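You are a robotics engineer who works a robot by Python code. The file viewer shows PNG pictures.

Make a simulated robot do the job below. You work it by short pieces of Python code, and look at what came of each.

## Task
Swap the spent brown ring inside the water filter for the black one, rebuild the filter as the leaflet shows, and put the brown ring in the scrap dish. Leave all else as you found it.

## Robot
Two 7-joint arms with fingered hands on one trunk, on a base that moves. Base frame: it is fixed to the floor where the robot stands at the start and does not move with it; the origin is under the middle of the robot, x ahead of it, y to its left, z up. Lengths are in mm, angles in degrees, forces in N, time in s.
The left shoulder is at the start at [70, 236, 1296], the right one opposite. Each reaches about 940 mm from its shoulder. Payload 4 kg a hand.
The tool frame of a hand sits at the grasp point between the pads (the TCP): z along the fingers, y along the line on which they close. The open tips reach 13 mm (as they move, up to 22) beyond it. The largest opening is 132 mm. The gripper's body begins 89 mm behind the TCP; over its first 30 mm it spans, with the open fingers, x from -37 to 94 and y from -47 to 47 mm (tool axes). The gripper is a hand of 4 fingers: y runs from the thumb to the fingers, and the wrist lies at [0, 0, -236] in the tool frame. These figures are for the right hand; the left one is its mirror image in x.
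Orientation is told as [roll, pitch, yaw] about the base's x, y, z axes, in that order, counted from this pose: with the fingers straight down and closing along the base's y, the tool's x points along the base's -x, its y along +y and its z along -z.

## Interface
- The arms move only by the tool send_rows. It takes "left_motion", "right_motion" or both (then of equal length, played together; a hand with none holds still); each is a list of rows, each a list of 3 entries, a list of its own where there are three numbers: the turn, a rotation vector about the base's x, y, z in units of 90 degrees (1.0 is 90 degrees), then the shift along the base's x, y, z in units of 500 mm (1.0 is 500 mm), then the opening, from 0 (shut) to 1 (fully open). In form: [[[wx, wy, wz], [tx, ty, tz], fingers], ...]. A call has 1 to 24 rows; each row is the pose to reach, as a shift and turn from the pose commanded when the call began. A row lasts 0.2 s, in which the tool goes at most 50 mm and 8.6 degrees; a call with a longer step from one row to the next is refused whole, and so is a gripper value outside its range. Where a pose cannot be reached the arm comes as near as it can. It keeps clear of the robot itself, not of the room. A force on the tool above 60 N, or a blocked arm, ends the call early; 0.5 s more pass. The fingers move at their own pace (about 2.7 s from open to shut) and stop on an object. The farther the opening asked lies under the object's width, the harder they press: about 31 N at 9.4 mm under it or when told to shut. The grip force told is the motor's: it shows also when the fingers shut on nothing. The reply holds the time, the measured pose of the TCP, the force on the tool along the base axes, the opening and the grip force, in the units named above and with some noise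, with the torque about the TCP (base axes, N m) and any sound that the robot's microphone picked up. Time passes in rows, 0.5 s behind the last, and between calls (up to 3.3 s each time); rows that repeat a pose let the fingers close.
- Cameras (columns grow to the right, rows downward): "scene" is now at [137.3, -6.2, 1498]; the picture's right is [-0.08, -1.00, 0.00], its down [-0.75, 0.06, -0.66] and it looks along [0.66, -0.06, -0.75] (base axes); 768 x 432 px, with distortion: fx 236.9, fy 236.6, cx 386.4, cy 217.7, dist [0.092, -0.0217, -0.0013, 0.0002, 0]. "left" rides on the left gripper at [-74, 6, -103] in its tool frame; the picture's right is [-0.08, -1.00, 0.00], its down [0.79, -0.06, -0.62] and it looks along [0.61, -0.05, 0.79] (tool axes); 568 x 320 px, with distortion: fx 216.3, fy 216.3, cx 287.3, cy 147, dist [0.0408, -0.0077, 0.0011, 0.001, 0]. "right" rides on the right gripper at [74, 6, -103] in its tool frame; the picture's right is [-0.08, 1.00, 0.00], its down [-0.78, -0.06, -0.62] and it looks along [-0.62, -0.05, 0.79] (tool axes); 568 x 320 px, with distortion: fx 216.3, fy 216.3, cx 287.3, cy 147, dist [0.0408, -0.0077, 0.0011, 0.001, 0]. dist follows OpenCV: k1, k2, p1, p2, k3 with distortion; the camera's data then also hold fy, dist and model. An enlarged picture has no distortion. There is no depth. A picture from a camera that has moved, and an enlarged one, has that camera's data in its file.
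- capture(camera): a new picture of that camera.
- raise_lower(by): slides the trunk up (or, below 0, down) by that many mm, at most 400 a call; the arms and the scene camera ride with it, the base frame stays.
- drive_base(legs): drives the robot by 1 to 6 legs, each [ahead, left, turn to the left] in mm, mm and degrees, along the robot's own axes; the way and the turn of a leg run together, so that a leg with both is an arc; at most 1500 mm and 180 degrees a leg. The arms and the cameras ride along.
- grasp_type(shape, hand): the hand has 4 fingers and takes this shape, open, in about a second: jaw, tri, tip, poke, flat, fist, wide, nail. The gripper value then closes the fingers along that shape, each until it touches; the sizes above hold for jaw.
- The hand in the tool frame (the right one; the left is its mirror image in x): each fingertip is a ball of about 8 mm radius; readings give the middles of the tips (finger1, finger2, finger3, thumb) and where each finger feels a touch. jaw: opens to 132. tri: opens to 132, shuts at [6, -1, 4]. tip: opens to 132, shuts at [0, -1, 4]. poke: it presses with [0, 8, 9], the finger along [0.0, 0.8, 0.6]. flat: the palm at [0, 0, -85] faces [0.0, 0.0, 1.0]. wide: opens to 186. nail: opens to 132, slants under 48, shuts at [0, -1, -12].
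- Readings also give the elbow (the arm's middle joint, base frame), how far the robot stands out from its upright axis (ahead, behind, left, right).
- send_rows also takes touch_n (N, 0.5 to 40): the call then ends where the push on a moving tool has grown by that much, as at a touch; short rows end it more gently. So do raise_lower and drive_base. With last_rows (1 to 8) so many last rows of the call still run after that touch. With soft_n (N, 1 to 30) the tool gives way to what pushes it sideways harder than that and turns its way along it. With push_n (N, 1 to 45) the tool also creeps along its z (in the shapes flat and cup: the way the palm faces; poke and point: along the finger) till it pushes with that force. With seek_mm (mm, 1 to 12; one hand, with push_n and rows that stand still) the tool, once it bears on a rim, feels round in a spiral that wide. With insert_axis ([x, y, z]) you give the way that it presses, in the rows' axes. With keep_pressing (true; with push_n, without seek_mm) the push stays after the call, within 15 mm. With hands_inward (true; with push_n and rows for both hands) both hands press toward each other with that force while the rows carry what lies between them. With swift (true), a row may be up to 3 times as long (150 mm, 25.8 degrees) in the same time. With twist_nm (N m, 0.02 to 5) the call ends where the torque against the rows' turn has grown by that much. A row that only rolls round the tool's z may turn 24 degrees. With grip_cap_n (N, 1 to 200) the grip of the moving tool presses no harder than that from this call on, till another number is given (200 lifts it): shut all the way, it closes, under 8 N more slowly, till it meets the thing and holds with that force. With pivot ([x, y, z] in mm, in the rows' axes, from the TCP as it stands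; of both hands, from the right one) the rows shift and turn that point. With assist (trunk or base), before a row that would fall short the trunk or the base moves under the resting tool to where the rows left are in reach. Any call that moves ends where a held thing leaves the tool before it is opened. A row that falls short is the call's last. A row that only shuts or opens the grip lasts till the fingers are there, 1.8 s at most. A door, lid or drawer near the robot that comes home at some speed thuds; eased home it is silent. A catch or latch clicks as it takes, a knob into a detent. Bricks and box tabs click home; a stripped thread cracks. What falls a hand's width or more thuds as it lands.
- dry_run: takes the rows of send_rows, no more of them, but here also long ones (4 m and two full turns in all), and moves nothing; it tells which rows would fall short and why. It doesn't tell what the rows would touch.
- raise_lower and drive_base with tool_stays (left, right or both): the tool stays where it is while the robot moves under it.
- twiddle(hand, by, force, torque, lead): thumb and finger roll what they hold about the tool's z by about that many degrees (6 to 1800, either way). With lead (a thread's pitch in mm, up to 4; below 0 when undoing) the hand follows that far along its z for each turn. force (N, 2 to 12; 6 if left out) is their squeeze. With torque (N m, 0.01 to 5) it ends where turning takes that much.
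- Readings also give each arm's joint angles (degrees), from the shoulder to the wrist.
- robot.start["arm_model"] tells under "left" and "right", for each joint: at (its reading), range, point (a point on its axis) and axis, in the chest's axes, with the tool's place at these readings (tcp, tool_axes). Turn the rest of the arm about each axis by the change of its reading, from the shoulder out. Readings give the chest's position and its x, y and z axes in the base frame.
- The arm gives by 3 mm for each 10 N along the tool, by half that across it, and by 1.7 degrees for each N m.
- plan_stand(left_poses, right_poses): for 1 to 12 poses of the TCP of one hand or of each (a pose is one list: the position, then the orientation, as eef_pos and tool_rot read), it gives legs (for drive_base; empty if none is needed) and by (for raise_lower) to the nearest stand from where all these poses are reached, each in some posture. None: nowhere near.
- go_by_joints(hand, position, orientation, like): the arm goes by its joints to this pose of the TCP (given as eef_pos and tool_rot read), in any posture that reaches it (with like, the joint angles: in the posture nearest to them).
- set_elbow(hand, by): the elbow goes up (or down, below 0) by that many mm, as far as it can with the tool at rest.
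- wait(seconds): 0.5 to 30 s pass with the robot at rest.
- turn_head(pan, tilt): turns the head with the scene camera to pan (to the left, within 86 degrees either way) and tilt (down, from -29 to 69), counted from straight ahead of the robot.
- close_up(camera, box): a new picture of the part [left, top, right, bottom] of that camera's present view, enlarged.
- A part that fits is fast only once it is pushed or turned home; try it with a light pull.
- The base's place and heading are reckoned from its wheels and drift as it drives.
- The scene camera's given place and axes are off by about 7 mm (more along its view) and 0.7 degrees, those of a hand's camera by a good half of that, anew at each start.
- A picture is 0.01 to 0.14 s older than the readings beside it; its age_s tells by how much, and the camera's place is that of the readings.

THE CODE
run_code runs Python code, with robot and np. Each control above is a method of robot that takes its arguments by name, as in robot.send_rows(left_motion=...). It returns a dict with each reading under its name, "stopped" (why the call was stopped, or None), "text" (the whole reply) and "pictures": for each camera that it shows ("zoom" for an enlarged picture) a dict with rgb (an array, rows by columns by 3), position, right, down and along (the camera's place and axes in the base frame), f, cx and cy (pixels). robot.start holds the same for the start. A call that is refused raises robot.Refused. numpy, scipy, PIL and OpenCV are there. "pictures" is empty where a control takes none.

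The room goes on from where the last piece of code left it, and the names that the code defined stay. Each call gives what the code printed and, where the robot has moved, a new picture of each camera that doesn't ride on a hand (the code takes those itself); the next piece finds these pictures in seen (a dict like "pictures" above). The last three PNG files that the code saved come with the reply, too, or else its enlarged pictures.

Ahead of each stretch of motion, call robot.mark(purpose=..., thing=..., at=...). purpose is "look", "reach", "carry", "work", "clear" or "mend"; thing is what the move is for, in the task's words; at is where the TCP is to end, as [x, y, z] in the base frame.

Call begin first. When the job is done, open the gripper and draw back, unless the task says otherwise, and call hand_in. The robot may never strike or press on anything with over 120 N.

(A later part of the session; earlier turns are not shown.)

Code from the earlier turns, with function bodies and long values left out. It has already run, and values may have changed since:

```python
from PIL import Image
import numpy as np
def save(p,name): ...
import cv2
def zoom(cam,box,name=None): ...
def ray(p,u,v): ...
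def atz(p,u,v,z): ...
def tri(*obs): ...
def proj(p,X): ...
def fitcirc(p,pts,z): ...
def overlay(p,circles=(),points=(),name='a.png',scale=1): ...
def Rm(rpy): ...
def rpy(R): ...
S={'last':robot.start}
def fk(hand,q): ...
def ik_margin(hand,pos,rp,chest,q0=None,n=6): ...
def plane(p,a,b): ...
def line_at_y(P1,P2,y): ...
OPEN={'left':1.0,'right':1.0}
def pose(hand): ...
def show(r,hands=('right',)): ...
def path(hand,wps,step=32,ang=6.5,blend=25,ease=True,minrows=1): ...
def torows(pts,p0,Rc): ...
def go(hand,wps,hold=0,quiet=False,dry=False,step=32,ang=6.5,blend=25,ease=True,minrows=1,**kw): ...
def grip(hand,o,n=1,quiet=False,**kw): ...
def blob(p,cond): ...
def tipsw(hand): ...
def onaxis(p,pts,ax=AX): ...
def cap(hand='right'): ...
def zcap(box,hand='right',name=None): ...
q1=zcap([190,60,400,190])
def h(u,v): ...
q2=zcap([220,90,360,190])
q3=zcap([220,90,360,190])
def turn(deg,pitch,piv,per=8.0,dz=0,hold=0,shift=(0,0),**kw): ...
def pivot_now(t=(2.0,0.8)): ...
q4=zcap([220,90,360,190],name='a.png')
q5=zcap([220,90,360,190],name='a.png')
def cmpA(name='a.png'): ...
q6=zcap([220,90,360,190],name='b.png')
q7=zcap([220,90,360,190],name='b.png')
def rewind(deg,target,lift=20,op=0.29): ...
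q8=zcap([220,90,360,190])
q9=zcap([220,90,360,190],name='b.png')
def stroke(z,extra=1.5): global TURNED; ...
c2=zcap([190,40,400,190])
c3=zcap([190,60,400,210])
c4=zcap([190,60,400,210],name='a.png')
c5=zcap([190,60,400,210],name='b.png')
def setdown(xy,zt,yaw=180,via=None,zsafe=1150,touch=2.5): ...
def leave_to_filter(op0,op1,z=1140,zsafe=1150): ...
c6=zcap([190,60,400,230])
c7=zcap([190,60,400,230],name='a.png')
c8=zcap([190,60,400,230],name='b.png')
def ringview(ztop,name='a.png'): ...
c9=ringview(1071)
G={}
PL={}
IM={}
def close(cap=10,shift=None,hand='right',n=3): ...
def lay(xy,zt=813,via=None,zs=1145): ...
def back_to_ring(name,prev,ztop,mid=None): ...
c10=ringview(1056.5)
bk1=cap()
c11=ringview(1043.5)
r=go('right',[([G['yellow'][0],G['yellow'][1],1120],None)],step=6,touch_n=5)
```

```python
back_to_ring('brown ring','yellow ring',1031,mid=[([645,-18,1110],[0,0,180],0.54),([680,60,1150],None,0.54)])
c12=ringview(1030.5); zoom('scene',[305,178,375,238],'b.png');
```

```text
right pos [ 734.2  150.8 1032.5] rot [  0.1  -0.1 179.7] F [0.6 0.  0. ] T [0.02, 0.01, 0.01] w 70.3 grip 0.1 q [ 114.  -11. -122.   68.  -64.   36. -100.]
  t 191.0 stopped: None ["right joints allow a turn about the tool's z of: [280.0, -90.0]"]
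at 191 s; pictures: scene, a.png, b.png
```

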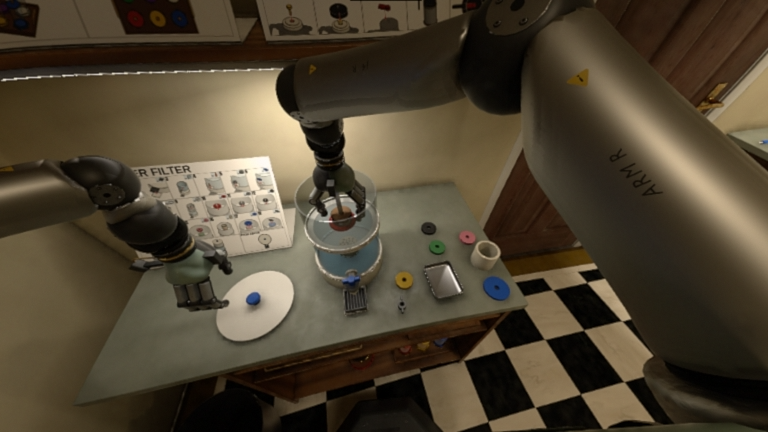

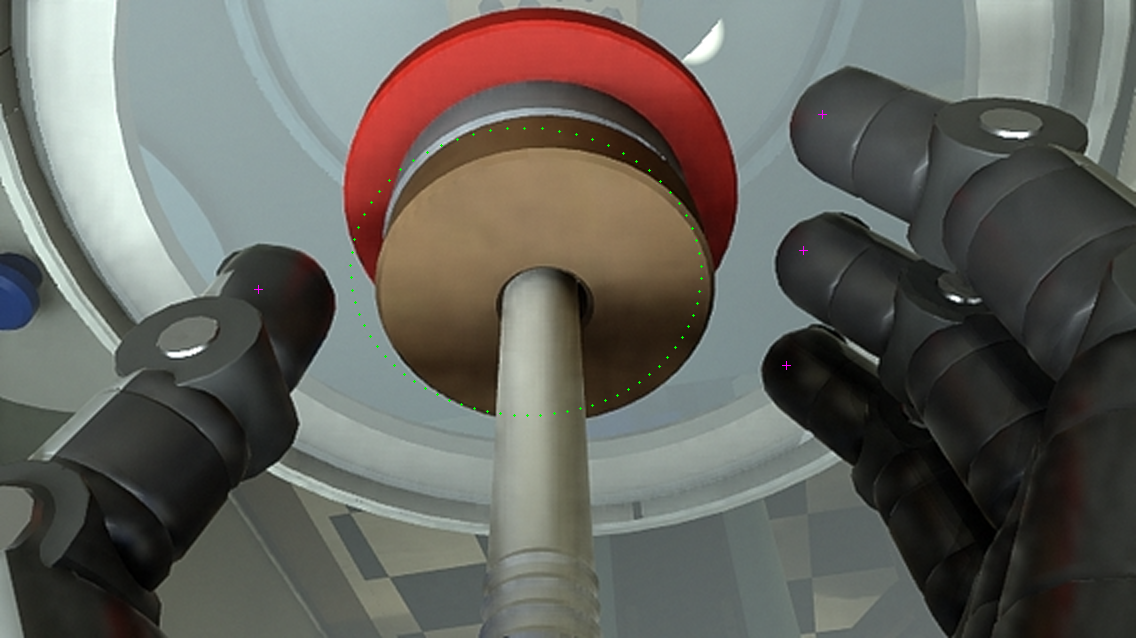

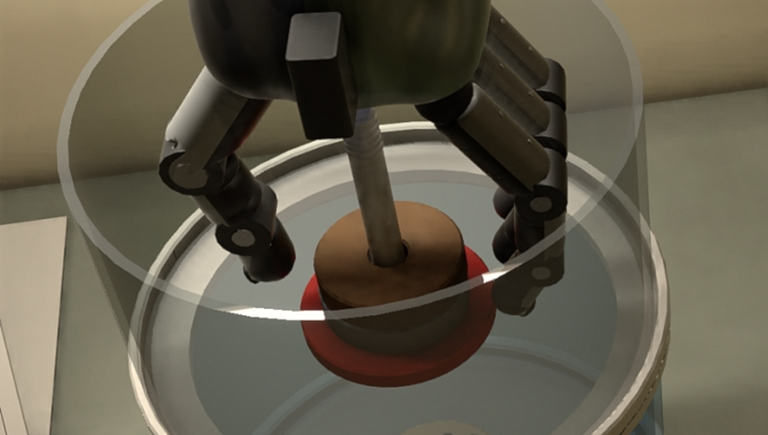

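```python
close(10,(-1.8,0,-1.3),n=4)
G['brown']=pose('right')[0].copy()
IM['brown']=zcap([190,60,400,230])
robot.mark(purpose='carry',thing='brown ring',at=[630,-134,818])
r=go('right',[([G['brown'][0],G['brown'][1],1125],None)],step=6,touch_n=5)
IM['brown2']=zcap([190,60,400,230],name='a.png')
d1=zoom('scene',[412,255,472,305],'b.png')
s8=zoom('scene',[305,178,375,238],'c.png')
```

```text
right pos [ 731.   151.7 1031.2] rot [  0.1  -0.1 179.7] F [0.  0.7 0.4] T [-0.02, 0.03, -0.02] w 43.7 grip 8.6 q [ 114.  -10. -122.   68.  -64.   35. -100.]
  t 193.2 stopped: None ['left_mean force: [-0.07, 0.07, 0.02]', 'right_mean force: [0.31, 0.06, 0.15]', 'right_touch: [[19.0, 16.3, 5.5], -, [-18.1, 14.1, 6.4], [-2.0, -29.5, 4.3]]', "right joints allow a turn about the tool's z of: [280.0, -100.0]"]
[[23.9, 22.6, 4.8], [-0.3, 32.0, 4.6], [-22.8, 19.7, 5.8], [0.0, -37.9, 3.7]]
right pos [ 731.1  151.7 1124.9] rot [  0.1  -0.1 179.7] F [ 0.1 -0.9 -0.3] T [0.0, -0.02, -0.02] w 42.0 grip 9.7 q [ 124.  -12. -121.   65.  -70.   46. -104.]
  t 197.5 stopped: None ['right_touch: [[18.9, 16.3, 4.1], [1.4, 23.7, 5.0], [-18.9, 15.3, 5.1], [-0.9, -27.2, 2.3]]', "right joints allow a turn about the tool's z of: [280.0, -90.0]"]
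at 198 s; pictures: scene, a.png, b.png, c.png
```

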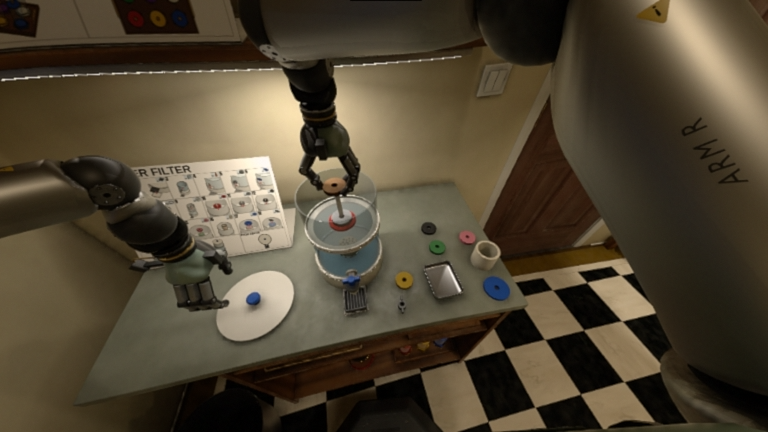

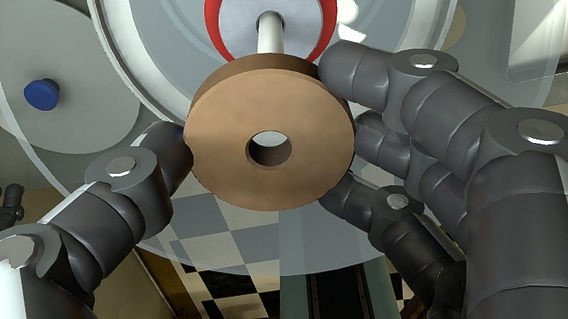

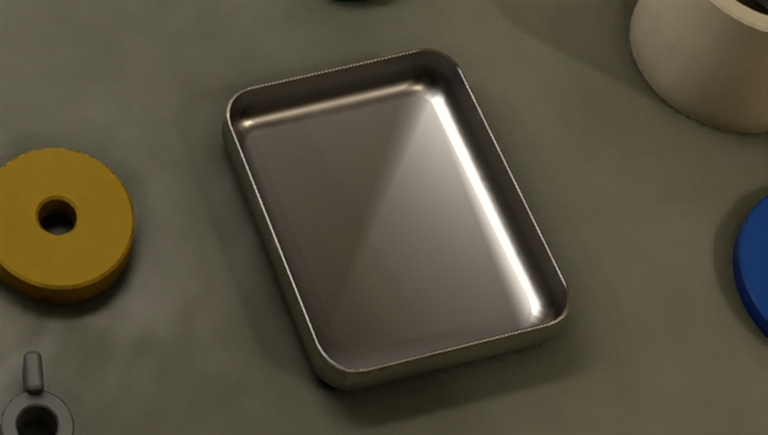

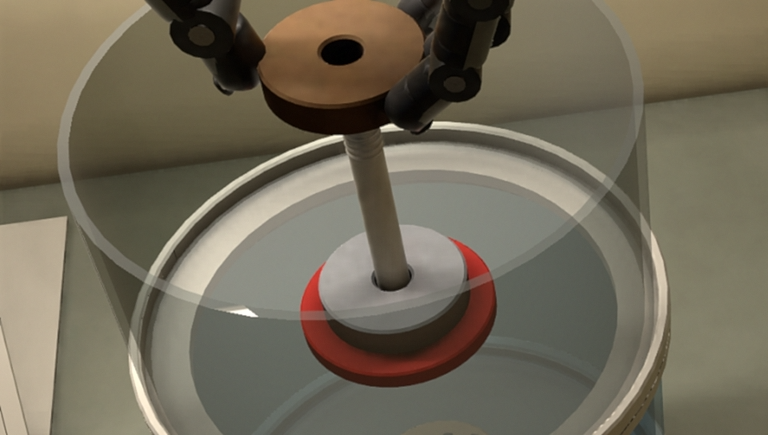

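```python
d2=zoom('scene',[412,215,482,262],'a.png')
print('yellow',atz(d1,57,214,813),PL['yellow'])
E=[[(232,135),(320,345)],[(465,80),(562,280)],[(255,87),(415,52)],[(360,371),(545,323)]]
for z in (815,820):
    L=[[atz(d1,u,v,z)[:2] for u,v in e] for e in E]
    def inter(a,b):
        t=np.linalg.solve(np.c_[a[1]-a[0],b[0]-b[1]],b[0]-a[0]); return a[0]+t[0]*(a[1]-a[0])
    C=np.array([inter(L[0],L[2]),inter(L[1],L[2]),inter(L[1],L[3]),inter(L[0],L[3])]); print(z,C,C.mean(0),np.linalg.norm(C-np.roll(C,1,0),axis=1),np.degrees(np.arctan2(*(C[0]-C[3])[::-1])))
print('dish corner by hand cam',tri((bk1,217,208),(d1,233,97)),tri((bk1,322,211),(d1,450,55)))
```

```text
yellow [636.7 -17.8 813. ] [642.1 -14.2 814.2]
815 [[ 677.8  -82. ]
 [ 692.  -172.8]
 [ 584.3 -190.2]
 [ 569.3 -102. ]] [ 630.9 -136.7] [110.4  91.9 109.1  89.5] 10.449944100398925
820 [[ 675.   -80.9]
 [ 689.1 -171. ]
 [ 582.2 -188.3]
 [ 567.3 -100.7]] [ 628.4 -135.2] [109.6  91.2 108.3  88.9] 10.449944100398932
dish corner by hand cam (array([683.3, -83.8, 808.4]), [6.7, 6.7]) (array([ 685.6, -166.3,  818. ]), [4.8, 4.8])
at 198 s; pictures: a.png
```

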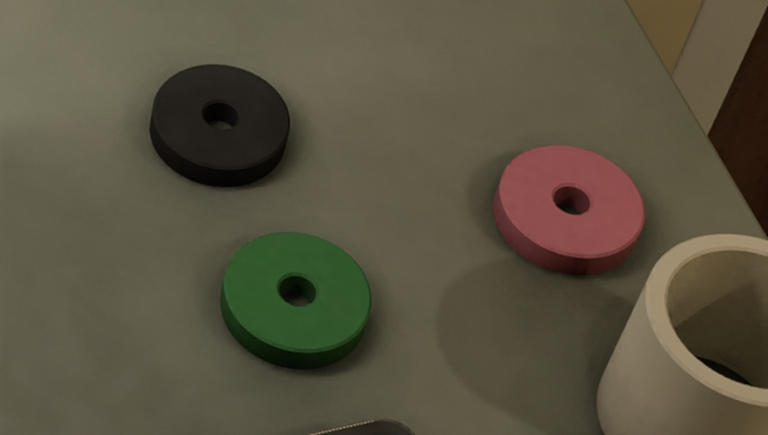

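```python
for n,uv in (('green',(296,289)),('pink',(571,199))): print(n,atz(d2,*uv,813),PL[n]+[0,1.5,0])
print('black',atz(d2,220,114,813))
print('black by hand cam',fitcirc(bk1,[(186,1),(205,18),(240,30),(270,25),(295,2)],813),fitcirc(bk1,[(186,1),(205,18),(240,30),(270,25),(295,2)],805))
go('right',[([636,-131,900],[0,0,100]),([636,-131,816],[0,0,100])],dry=True)
```

```text
green [ 749.4 -146.6  813. ] [ 755.2 -140.2  815.2]
pink [ 781.9 -261.6  813. ] [ 788.4 -252.6  814.7]
black [ 834.4 -135.1  813. ]
black by hand cam (array([ 840.2, -129.1]), np.float64(28.219062304000868), np.float64(0.2005066496133594)) (array([ 841.1, -127.8]), np.float64(30.377307986925125), np.float64(0.2158417662114296))
17 every row is in reach
right fingertips at the last pose, as now bent (base frame): [[619.0, -158.0, 810.0], [607.0, -137.0, 810.0], [612.0, -112.0, 810.0], [671.0, -125.0, 812.0]]
at 198 s; pictures: scene
```

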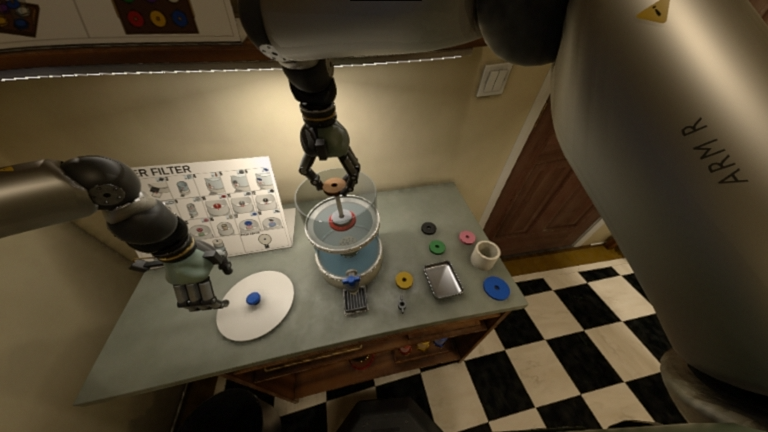

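```python
robot.mark(purpose='carry',thing='brown ring',at=[634,-130,816])
p=pose('right')[0]
go('right',[([p[0],p[1]-8,1145],[0,0,175]),([680,-15,1142],[0,0,145]),([634,-130,1000],[0,0,115]),([634,-130,838],[0,0,100.4])],blend=20,step=36,quiet=True)
save(cap(),'a.png')
r=go('right',[([634,-130,808],[0,0,100.4])],step=4,ease=False,touch_n=2)
save(cap(),'b.png'); zoom('scene',[405,240,485,310],'c.png');
```

```text
right pos [ 634.1 -129.2  818.7] rot [ -0.1   0.  100.5] F [ 0.   0.2 -0.2] T [0.0, 0.0, 0.0] w 41.8 grip 9.8 q [  92.   36. -124.  105.  -58.   -6.  -34.]
  t 203.9 stopped: stopped in row 7 (right hand): the force on the tool changed by as much as was asked; the commanded pose now lies on the row's line, as far along as the tool got ['right_touch: [[20.3, 14.8, 5.2], [-0.3, 23.0, 3.8], [-19.0, 15.0, 4.8], [0.2, -28.0, 3.5]]', "right joints allow a turn about the tool's z of: [210.0, -140.0]", "stopped in row 7 (right hand): the force on the tool changed by as much as was asked; the commanded pose now lies on the row's line, as far along as the tool got"]
at 204 s; pictures: scene, a.png, b.png, c.png
```

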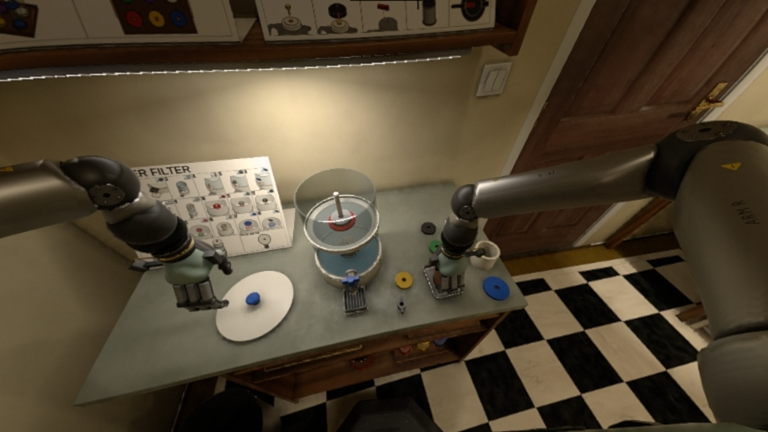

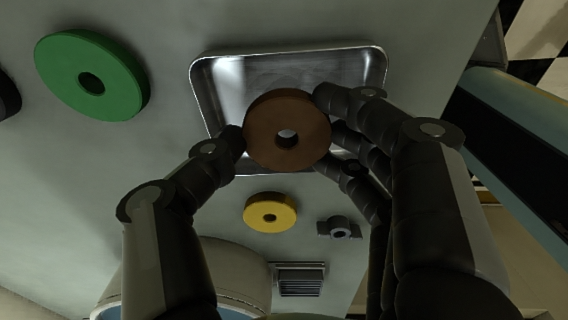

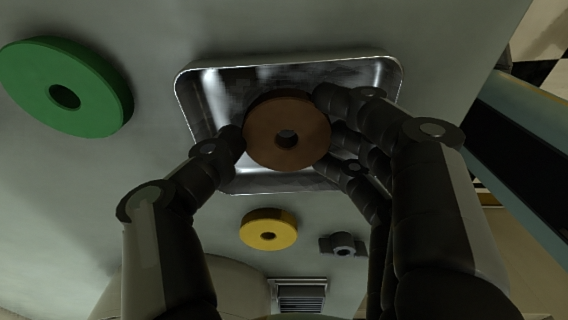

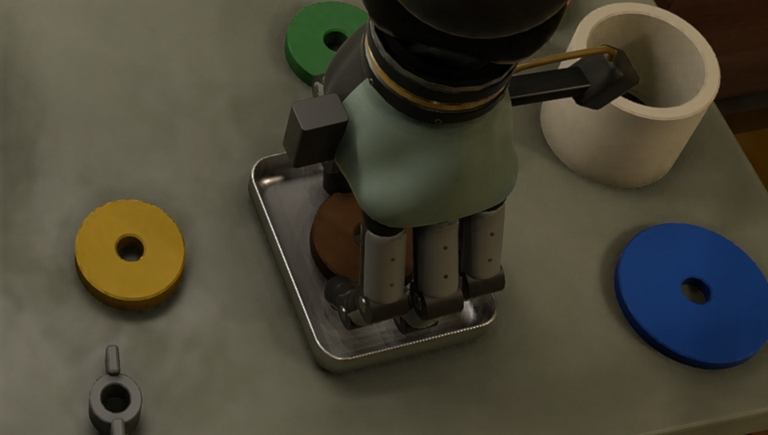

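```python
p=pose('right')[0]
robot.mark(purpose='clear',thing='brown ring',at=[634,-130,880])
grip('right',0.45,n=2)
robot.mark(purpose='reach',thing='black ring',at=[840,-130,815])
go('right',[(p+[0,0,65],None,0.45),([740,-130,905],[0,0,140],0.55),([840,-130.3,880],[0,0,175],0.56),([840,-130.3,845],[0,0,180],0.56)],blend=20,step=30)
def tableview(xy,ztop=813,r=27,name='a.png',box=[190,30,400,200]):
    c=zcap(box); overlay(c,circles=[(xy[0],xy[1],ztop,r),(xy[0],xy[1],ztop,7.3)],points=list(tipsw('right')),name=name,scale=2); return c
b1=tableview((840.2,-128.8)); zoom('scene',[412,255,472,305],'b.png'); print(S['last']['chest position'])
```

```text
right pos [ 633.7 -129.6  818.9] rot [ -0.1   0.  100.5] F [ 0.3 -0.4  1.5] T [0.0, 0.03, 0.02] w 55.8 grip 0.0 q [  92.   36. -124.  105.  -58.   -6.  -34.]
  t 205.8 stopped: None ['left_mean force: [-0.08, -0.16, -0.12]', 'right_mean force: [0.18, -0.14, 0.96]', 'right_touch: [-, -, [-23.3, 35.9, 14.2], -]', "right joints allow a turn about the tool's z of: [210.0, -140.0]"]
right pos [ 841.7 -131.3  843.2] rot [  0.3   0.3 180. ] F [ 0.5 -1.3 -0.1] T [0.03, -0.03, 0.02] w 72.4 grip 0.0 q [  88.   11. -127.   46.  -60.   23. -138.]
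  t 210.5 stopped: None ["right joints allow a turn about the tool's z of: [350.0, -50.0]"]
[167.2, 72.6, 1296.0]
at 210 s; pictures: scene, a.png, b.png
```

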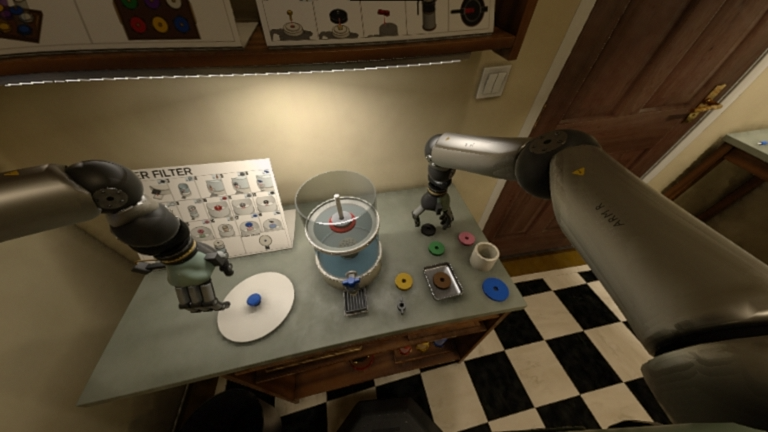

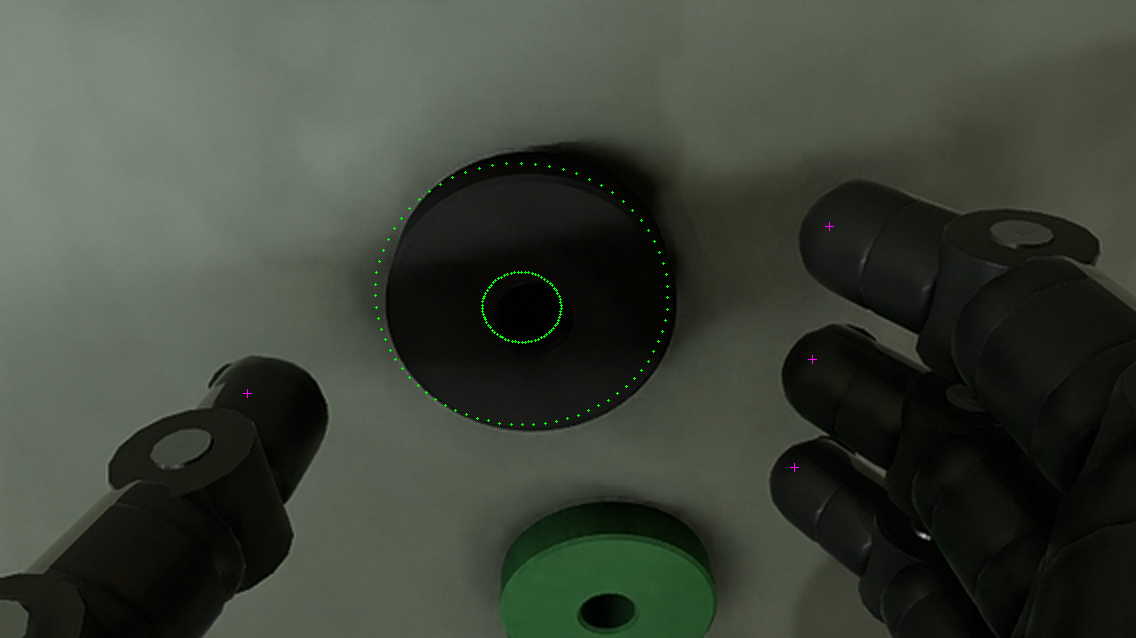

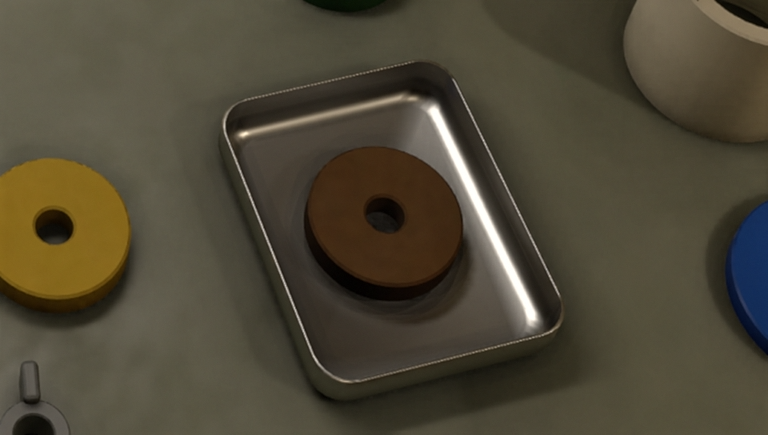

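```python
pics=[q1,q2,q3,q4,q5,q6,q7,q8,q9,c2,c3,c4,c5,c6,c7,c8,c9,c10,c11,c12,b1]+list(IM.values())
CP=np.mean([p['tcp'][1].T@(np.array(p['position'])-p['tcp'][0]) for p in pics],0)
CA={k:np.mean([p['tcp'][1].T@np.array(p[k]) for p in pics],0) for k in ('right','down','along')}
print(CP,{k:v.round(4).tolist() for k,v in CA.items()})
def T(p):
    q=dict(p); q['position']=CP; q.update(CA); return q
def hole_t(p,uv,z=0): return atz(T(p),uv[0],uv[1],z)
print('held pink',hole_t(IM['pink2'],(272,147)),'green',hole_t(IM['green2'],(271.5,149)),'yellow',hole_t(IM['yellow2'],(271,152),-1.5),'brown',hole_t(IM['brown2'],(269,149.5)))
print('black now',hole_t(b1,h(533,316),843.2-813))
print(fitcirc(T(b1),[h(387,300),h(676,295),h(532,431),h(430,392),h(635,390)],31))
print(fitcirc(T(IM['green2']),[(186,135),(357,138),(272,208.5),(215,190),(320,196)],1))
```

```text
[  73.8    6.  -103.4] {'right': [-0.0778, 0.997, 0.0003], 'down': [-0.7848, -0.061, -0.6168], 'along': [-0.6149, -0.0482, 0.7871]}
held pink [-0.5  0.7  0. ] green [-1.3  0.5  0. ] yellow [-1.3  0.4 -1.5] brown [-1.4 -0.3  0. ]
black now [-1.6 -1.4 30.2]
(array([-2. , -1.7]), np.float64(26.788215137657755), np.float64(0.2874128427187621))
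(array([-1.3,  0.6]), np.float64(26.69249257106258), np.float64(0.23189191769533934))
at 210 s; pictures: none, as the robot has not moved
```

```python
def rel(d,**kw):
    p,R=pose('right'); return go('right',[(p+np.array(d,float),kw.pop('rpy',None),kw.pop('op',None))],**kw)
robot.mark(purpose='reach',thing='black ring',at=[841,-129,814])
rel([-0.6,2.0,-29],step=12,op=0.52)
close(10,n=4)
IM['black']=zcap([190,60,400,230],name='a.png')
robot.mark(purpose='carry',thing='black ring',at=[732,152,1031])
p=pose('right')[0]
go('right',[(p+[0,0,50],None),([790,-90,1090],[0,0,180]),([750,40,1148],None),([731.8,152,1140],None),([731.8,152,1120],None)],blend=20,step=34)
IM['black2']=zcap([190,60,400,230]); Image.fromarray(cv2.resize(np.asarray(IM['black2']['rgb']).astype(np.uint8),None,fx=2,fy=2,interpolation=cv2.INTER_CUBIC)).save('b.png')
s9=zoom('scene',[315,172,365,228],'c.png')
```

```text
right pos [ 839.5 -130.   814.7] rot [  0.3   0.3 180. ] F [ 0.2 -0.8 -0.3] T [0.0, 0.02, 0.0] w 68.5 grip 0.1 q [  85.    9. -128.   41.  -58.   24. -139.]
  t 211.6 stopped: None ["right joints allow a turn about the tool's z of: [360.0, -50.0]"]
right pos [ 839.7 -129.7  814.9] rot [  0.3   0.3 180. ] F [ 0.8  0.1 -0.5] T [0.01, 0.0, 0.0] w 41.5 grip 10.2 q [  85.    9. -128.   41.  -58.   24. -139.]
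  t 213.7 stopped: None ['left_mean force: [0.07, 0.06, -0.03]', 'right_mean force: [-0.05, 0.07, 0.02]', 'right_touch: [[20.1, 17.4, 5.1], [0.3, 26.9, 4.4], [-18.8, 17.6, 5.4], [0.1, -26.2, 4.5]]', "right joints allow a turn about the tool's z of: [360.0, -50.0]"]
[[23.7, 22.9, 4.9], [-0.5, 32.0, 4.6], [-22.9, 23.4, 5.2], [0.7, -33.2, 3.4]]
right pos [ 731.6  153.  1120.4] rot [ -0.2  -0.4 179.9] F [ 0.  -0.7 -0.6] T [-0.03, -0.03, 0.01] w 41.1 grip 10.2 q [ 122.  -11. -120.   65.  -70.   44. -104.]
  t 218.0 stopped: None ['right_touch: [[20.5, 17.0, 5.6], [-0.2, 26.2, 5.1], [-19.0, 18.3, 5.2], [0.2, -25.7, 3.1]]', "right joints allow a turn about the tool's z of: [280.0, -90.0]"]
at 218 s; pictures: scene, a.png, b.png, c.png
```

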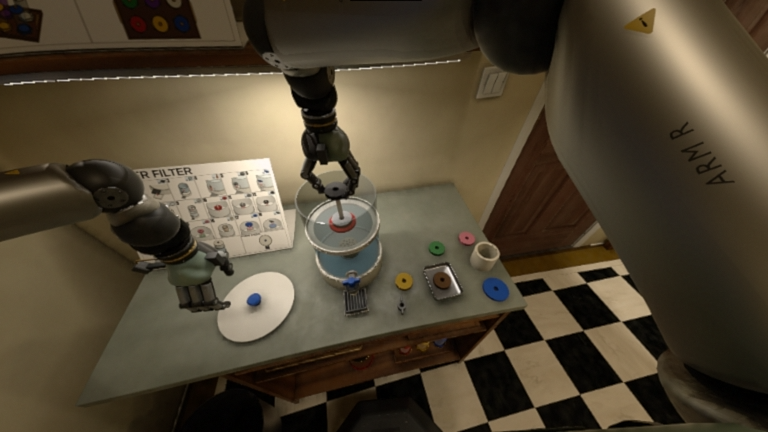

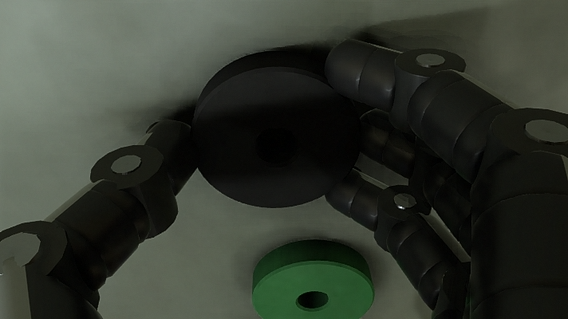

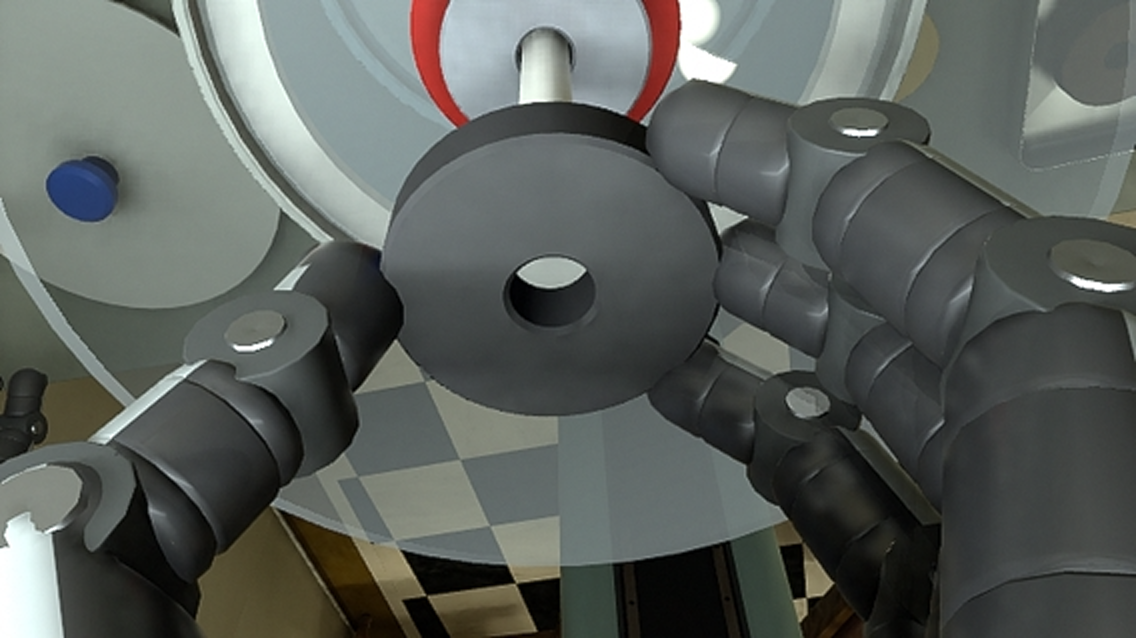

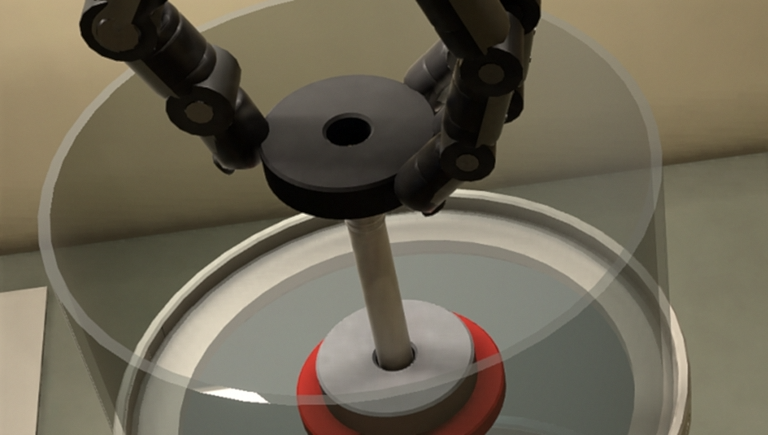

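```python
def rodcheck(p,uv_hole,zh,uv_base,zbase_world):
    tcp,R=p['tcp']
    hl=hole_t(p,uv_hole,zh); b=hole_t(p,uv_base,tcp[2]-zbase_world)
    hw=R@hl; bw=R@b
    print('hole',hl,'rod base',b,' world shift needed',(bw-hw)[:2]); return (bw-hw)[:2]
rodcheck(IM['brown2'],(269,149.5),0,(270,21),1017.5)
rodcheck(IM['yellow2'],(271,152),-1.5,(272.5,36),1030.5)
rodcheck(IM['green2'],(271.5,149),0,(271.5,46),1043.5)
rodcheck(IM['black2'],h(550,294),0.7,h(546,54),1017.5)
# scene camera: heights along the axis
def onax_pt(p,uv,ax):
    o,d=ray(p,*uv); t=((np.array(ax)-o[:2])@d[:2])/(d[:2]@d[:2]); return o+t*d
print('scene: rod base',atz(s9,394,357,1013.5),'hole',atz(s9,348.5,132,1120.4-0.7-4))
print('scene ref brown: rod base',atz(s8,392,279,1013.5),'hole',atz(s8,341,50,1124.9-4))
```

```text
hole [-1.4 -0.3  0. ] rod base [  2.    0.3 107.4]  world shift needed [ 3.2 -0.8]
hole [-1.3  0.4 -1.5] rod base [ 0.3  1.4 90.9]  world shift needed [ 1.9 -1.2]
hole [-1.3  0.5  0. ] rod base [ 1.3  0.9 76.2]  world shift needed [ 2.8 -0.5]
hole [-1.   1.6  0.7] rod base [  0.5   1.6 102.9]  world shift needed [0.8 0.4]
scene: rod base [ 733.   151.5 1013.5] hole [ 735.9  151.3 1115.7]
scene ref brown: rod base [ 732.7  151.4 1013.5] hole [ 737.7  153.2 1120.9]
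at 218 s; pictures: none, as the robot has not moved
```

```python
robot.mark(purpose='carry',thing='black ring',at=[731,153.5,1031])
p=pose('right')[0]+[-1,1.2,0]
r=go('right',[([p[0],p[1],1114],[0,0,180]),([p[0],p[1],1092],[0,0,180])],step=3,ease=False,blend=1,touch_n=3)
save(zcap([190,60,400,230]),'a.png'); zoom('scene',[315,172,365,228],'b.png');
```

```text
right pos [ 729.8  154.3 1110.2] rot [  0.   0. 180.] F [ 2.  -1.7 -1.4] T [-0.06, -0.02, -0.01] w 41.1 grip 10.0 q [ 121.  -11. -120.   66.  -69.   42. -103.]
  t 219.7 stopped: stopped in row 6 (right hand): the force on the tool changed by as much as was asked; the commanded pose now lies on the row's line, as far along as the tool got ['right_touch: [[19.7, 17.9, 5.1], [0.1, 25.5, 5.0], [-18.6, 17.3, 4.6], [0.1, -26.2, 3.3]]', "right joints allow a turn about the tool's z of: [280.0, -90.0]", "stopped in row 6 (right hand): the force on the tool changed by as much as was asked; the commanded pose now lies on the row's line, as far along as the tool got"]
at 220 s; pictures: scene, a.png, b.png
```

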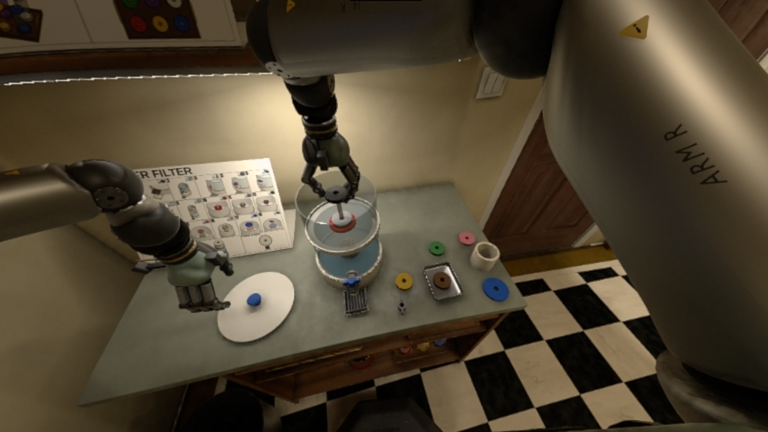

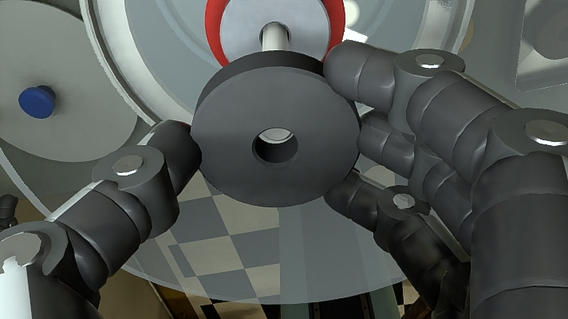

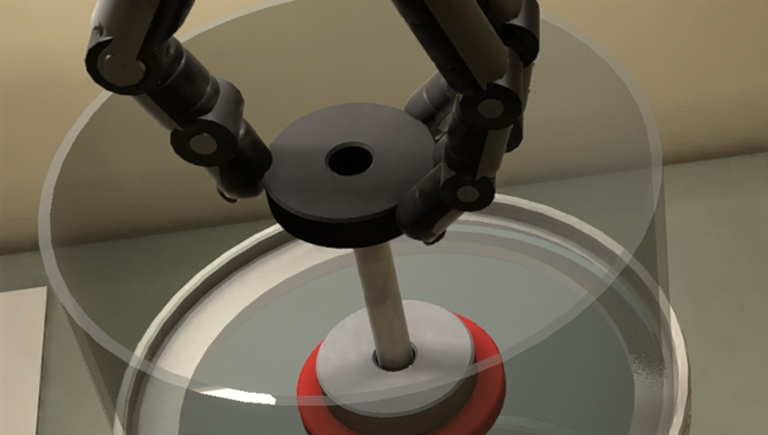

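```python
zh=zcap([268,122,308,152],name='a.png')
```

```text
at 220 s; pictures: a.png
```

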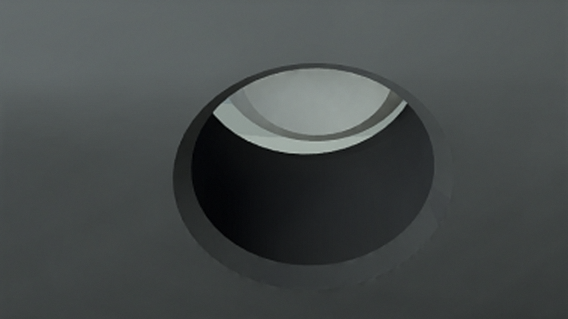

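```python
def down(dz,shift=(0,0),step=3,touch=4,hold=0,first=None):
    n=int(np.ceil(abs(dz)/step)); rows=[]
    for k in range(1,n+1): rows.append([[0,0,0],[shift[0]/500,shift[1]/500,-dz*k/n/500],float(OPEN['right'])])
    if first is not None: rows=[[[0,0,0],[shift[0]/500,shift[1]/500,-first/500],float(OPEN['right'])]]+rows
    rows+=[rows[-1]]*hold
    r=robot.send_rows(right_motion=rows,touch_n=touch); S['last']=r; show(r); return r
r=down(18,(0,-0.7),step=2.5,first=0,hold=2)
zh=zcap([268,122,308,152],name='a.png'); save(zcap([190,60,400,230]),'b.png')
```

```text
right pos [ 730.5  152.8 1092.1] rot [  0.    0.1 180. ] F [ 1.6  0.1 -0.8] T [0.0, 0.01, -0.01] w 41.1 grip 10.0 q [ 120.  -10. -120.   67.  -68.   40. -102.]
  t 222.0 stopped: None ['left_mean force: [-0.08, 0.02, 0.02]', 'right_mean force: [2.24, -0.39, 0.14]', 'right_touch: [[20.7, 18.4, 5.6], [-0.1, 26.6, 5.5], [-18.9, 17.8, 5.0], [0.2, -25.6, 4.3]]', "right joints allow a turn about the tool's z of: [280.0, -90.0]"]
at 222 s; pictures: scene, a.png, b.png
```

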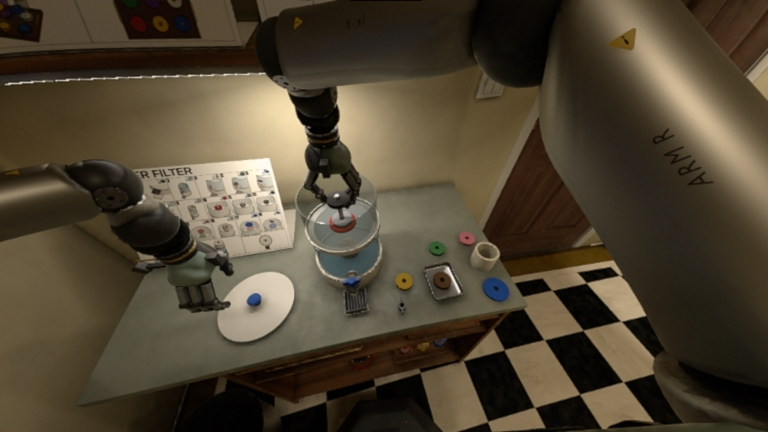

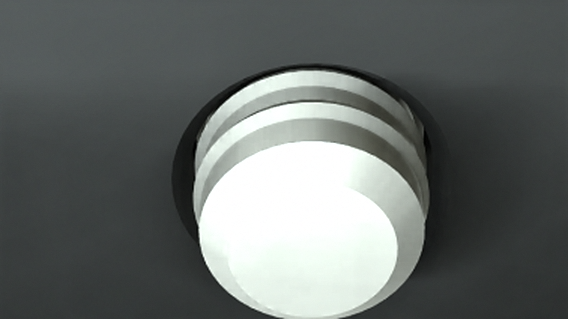

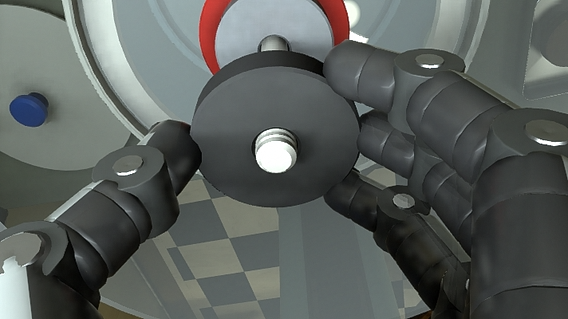

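```python
r=down(66,(1.8,0),step=4.5,first=0.5,touch=4)
save(zcap([190,60,400,230]),'a.png'); zoom('scene',[305,178,375,238],'b.png');
```

```text
right pos [ 733.3  152.7 1031.8] rot [  0.   0. 180.] F [-0.6 -0.6  0.1] T [-0.03, 0.0, -0.01] w 41.4 grip 10.0 q [ 113.  -11. -121.   68.  -64.   34. -100.]
  t 225.9 stopped: stopped in row 16 (right hand): the force on the tool changed by as much as was asked; the commanded pose now lies on the row's line, as far along as the tool got ['right_touch: [[20.4, 16.9, 4.1], [-0.2, 26.2, 3.7], [-18.8, 16.8, 5.5], [0.4, -26.4, 2.8]]', "right joints allow a turn about the tool's z of: [280.0, -90.0]", "stopped in row 16 (right hand): the force on the tool changed by as much as was asked; the commanded pose now lies on the row's line, as far along as the tool got"]
at 226 s; pictures: scene, a.png, b.png
```

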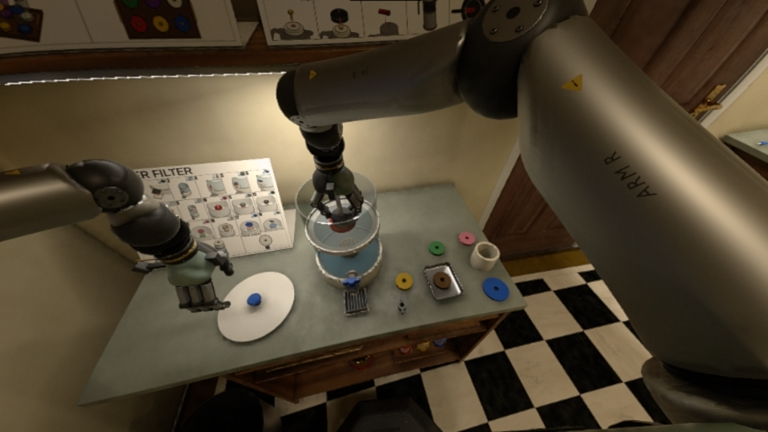

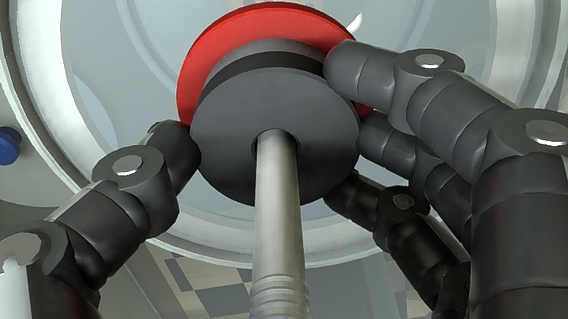

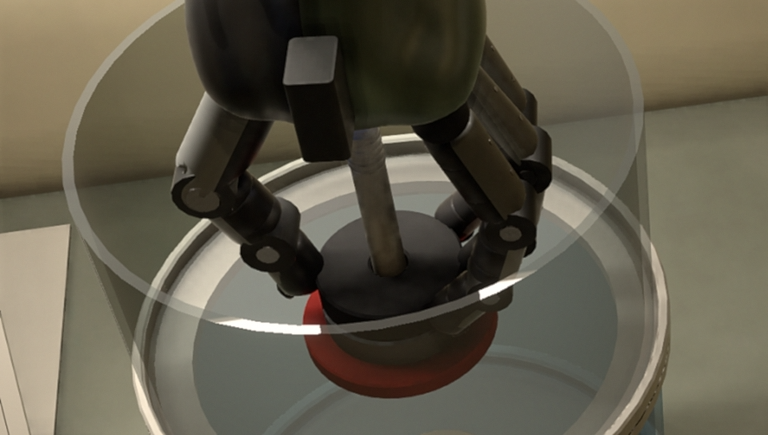

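```python
def fetch(name,prev,tgt,via,op=0.54,zend=None,zs=1146,rpy=(0,0,180),op0=None):
    p=pose('right')[0]
    robot.mark(purpose='clear',thing=prev,at=[float(p[0]),float(p[1]),zs])
    grip('right',op if op0 is None else op0,quiet=True)
    robot.mark(purpose='reach',thing=name,at=[float(x) for x in tgt])
    w=[([p[0],p[1],zs],None,op if op0 is None else op0)]+[(v,list(rpy),op) for v in via]+[([tgt[0],tgt[1],tgt[2]+90],list(rpy),op),([tgt[0],tgt[1],tgt[2] if zend is None else zend],None,op)]
    return go('right',w,blend=18,step=34)
fetch('yellow ring','black ring',[642.3,-14.4,815],[[660,-20,1143],[643,-20,1000]],zend=817.5)
t1=zcap([190,60,400,230]); overlay(t1,points=list(tipsw('right')),name='a.png',scale=2); s10=zoom('scene',[315,183,365,235],'b.png')
```

```text
right pos [639.5 -15.2 814.4] rot [  0.   -0.1 180. ] F [ 0.9  0.6 11.5] T [-0.51, -0.22, 0.09] w 71.4 grip 0.0 q [  93.   15. -128.   97.  -53.   -2. -100.]
  t 232.0 stopped: None ['right_touch: [[22.4, 45.4, 14.0], [-0.4, 45.8, 13.4], [-22.2, 45.0, 13.8], -]', "right joints allow a turn about the tool's z of: [280.0, -80.0]"]
at 232 s; pictures: scene, a.png, b.png
```

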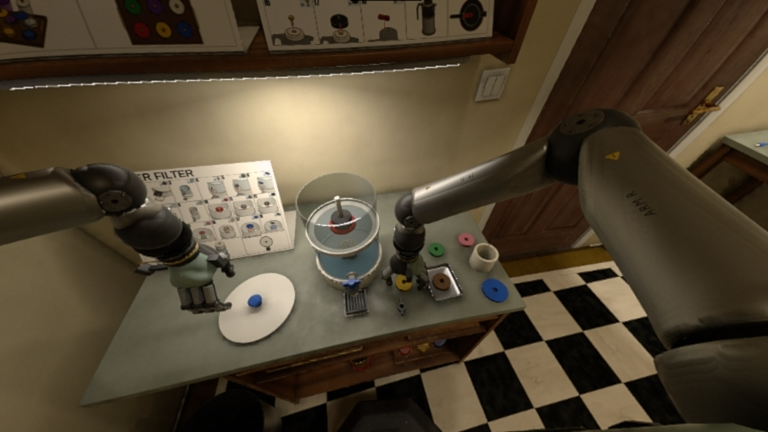

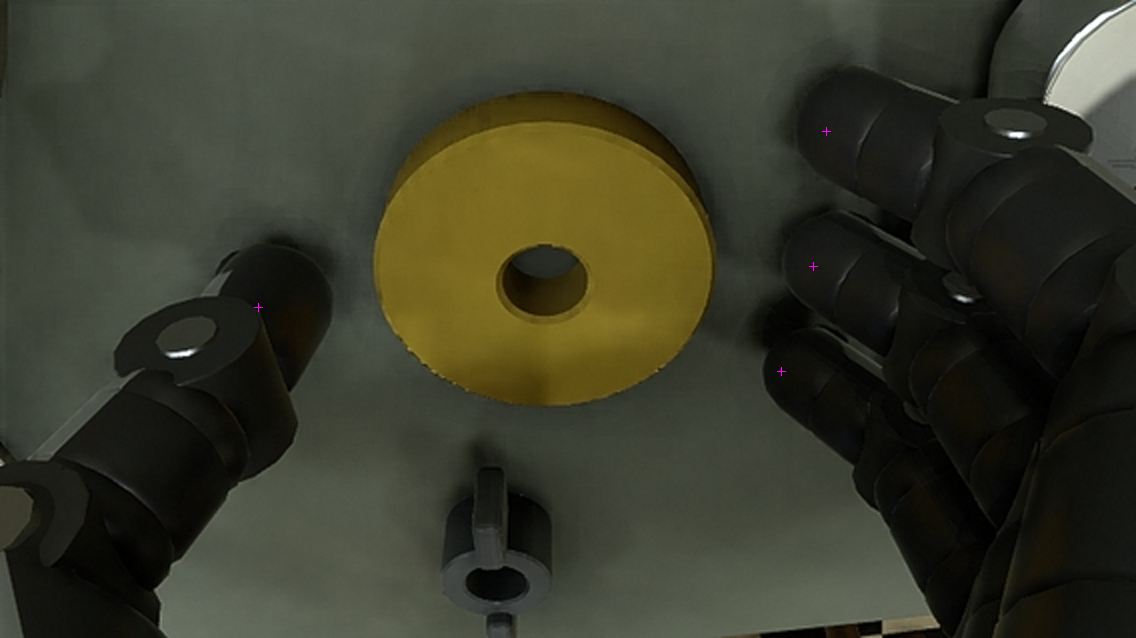

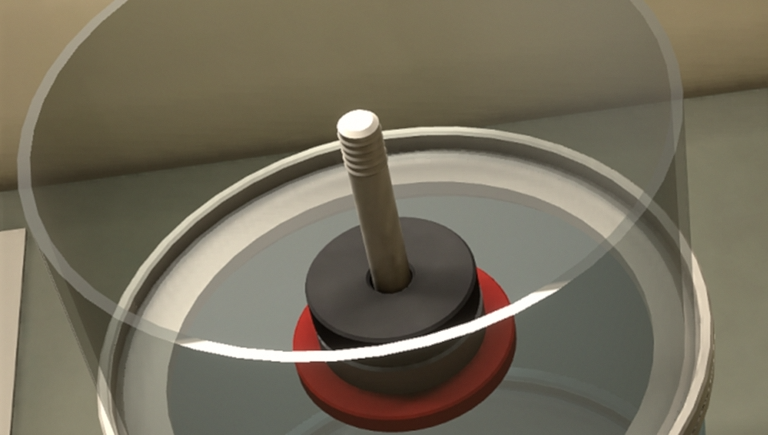

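```python
robot.mark(purpose='mend',thing='yellow ring',at=[642,-15,815])
r=robot.send_rows(right_motion=[[[0,0,0],[0,0,4/500],0.54],[[0,0,0],[2/500,0,4/500],0.54],[[0,0,0],[2/500,0,4/500],0.54]]); S['last']=r; show(r); print(r['chest position'])
t1=zcap([190,60,400,230]); overlay(t1,points=list(tipsw('right')),name='a.png',scale=2)
```

```text
right pos [644.  -15.1 820.4] rot [ -0.1   0.  180. ] F [-1.1 -0.4  0.9] T [0.0, -0.05, 0.0] w 71.3 grip 0.1 q [  92.   17. -124.   96.  -56.   -2. -101.]
  t 233.7 stopped: None ["right joints allow a turn about the tool's z of: [280.0, -80.0]"]
[166.5, 71.7, 1302.5]
at 234 s; pictures: scene, a.png
```

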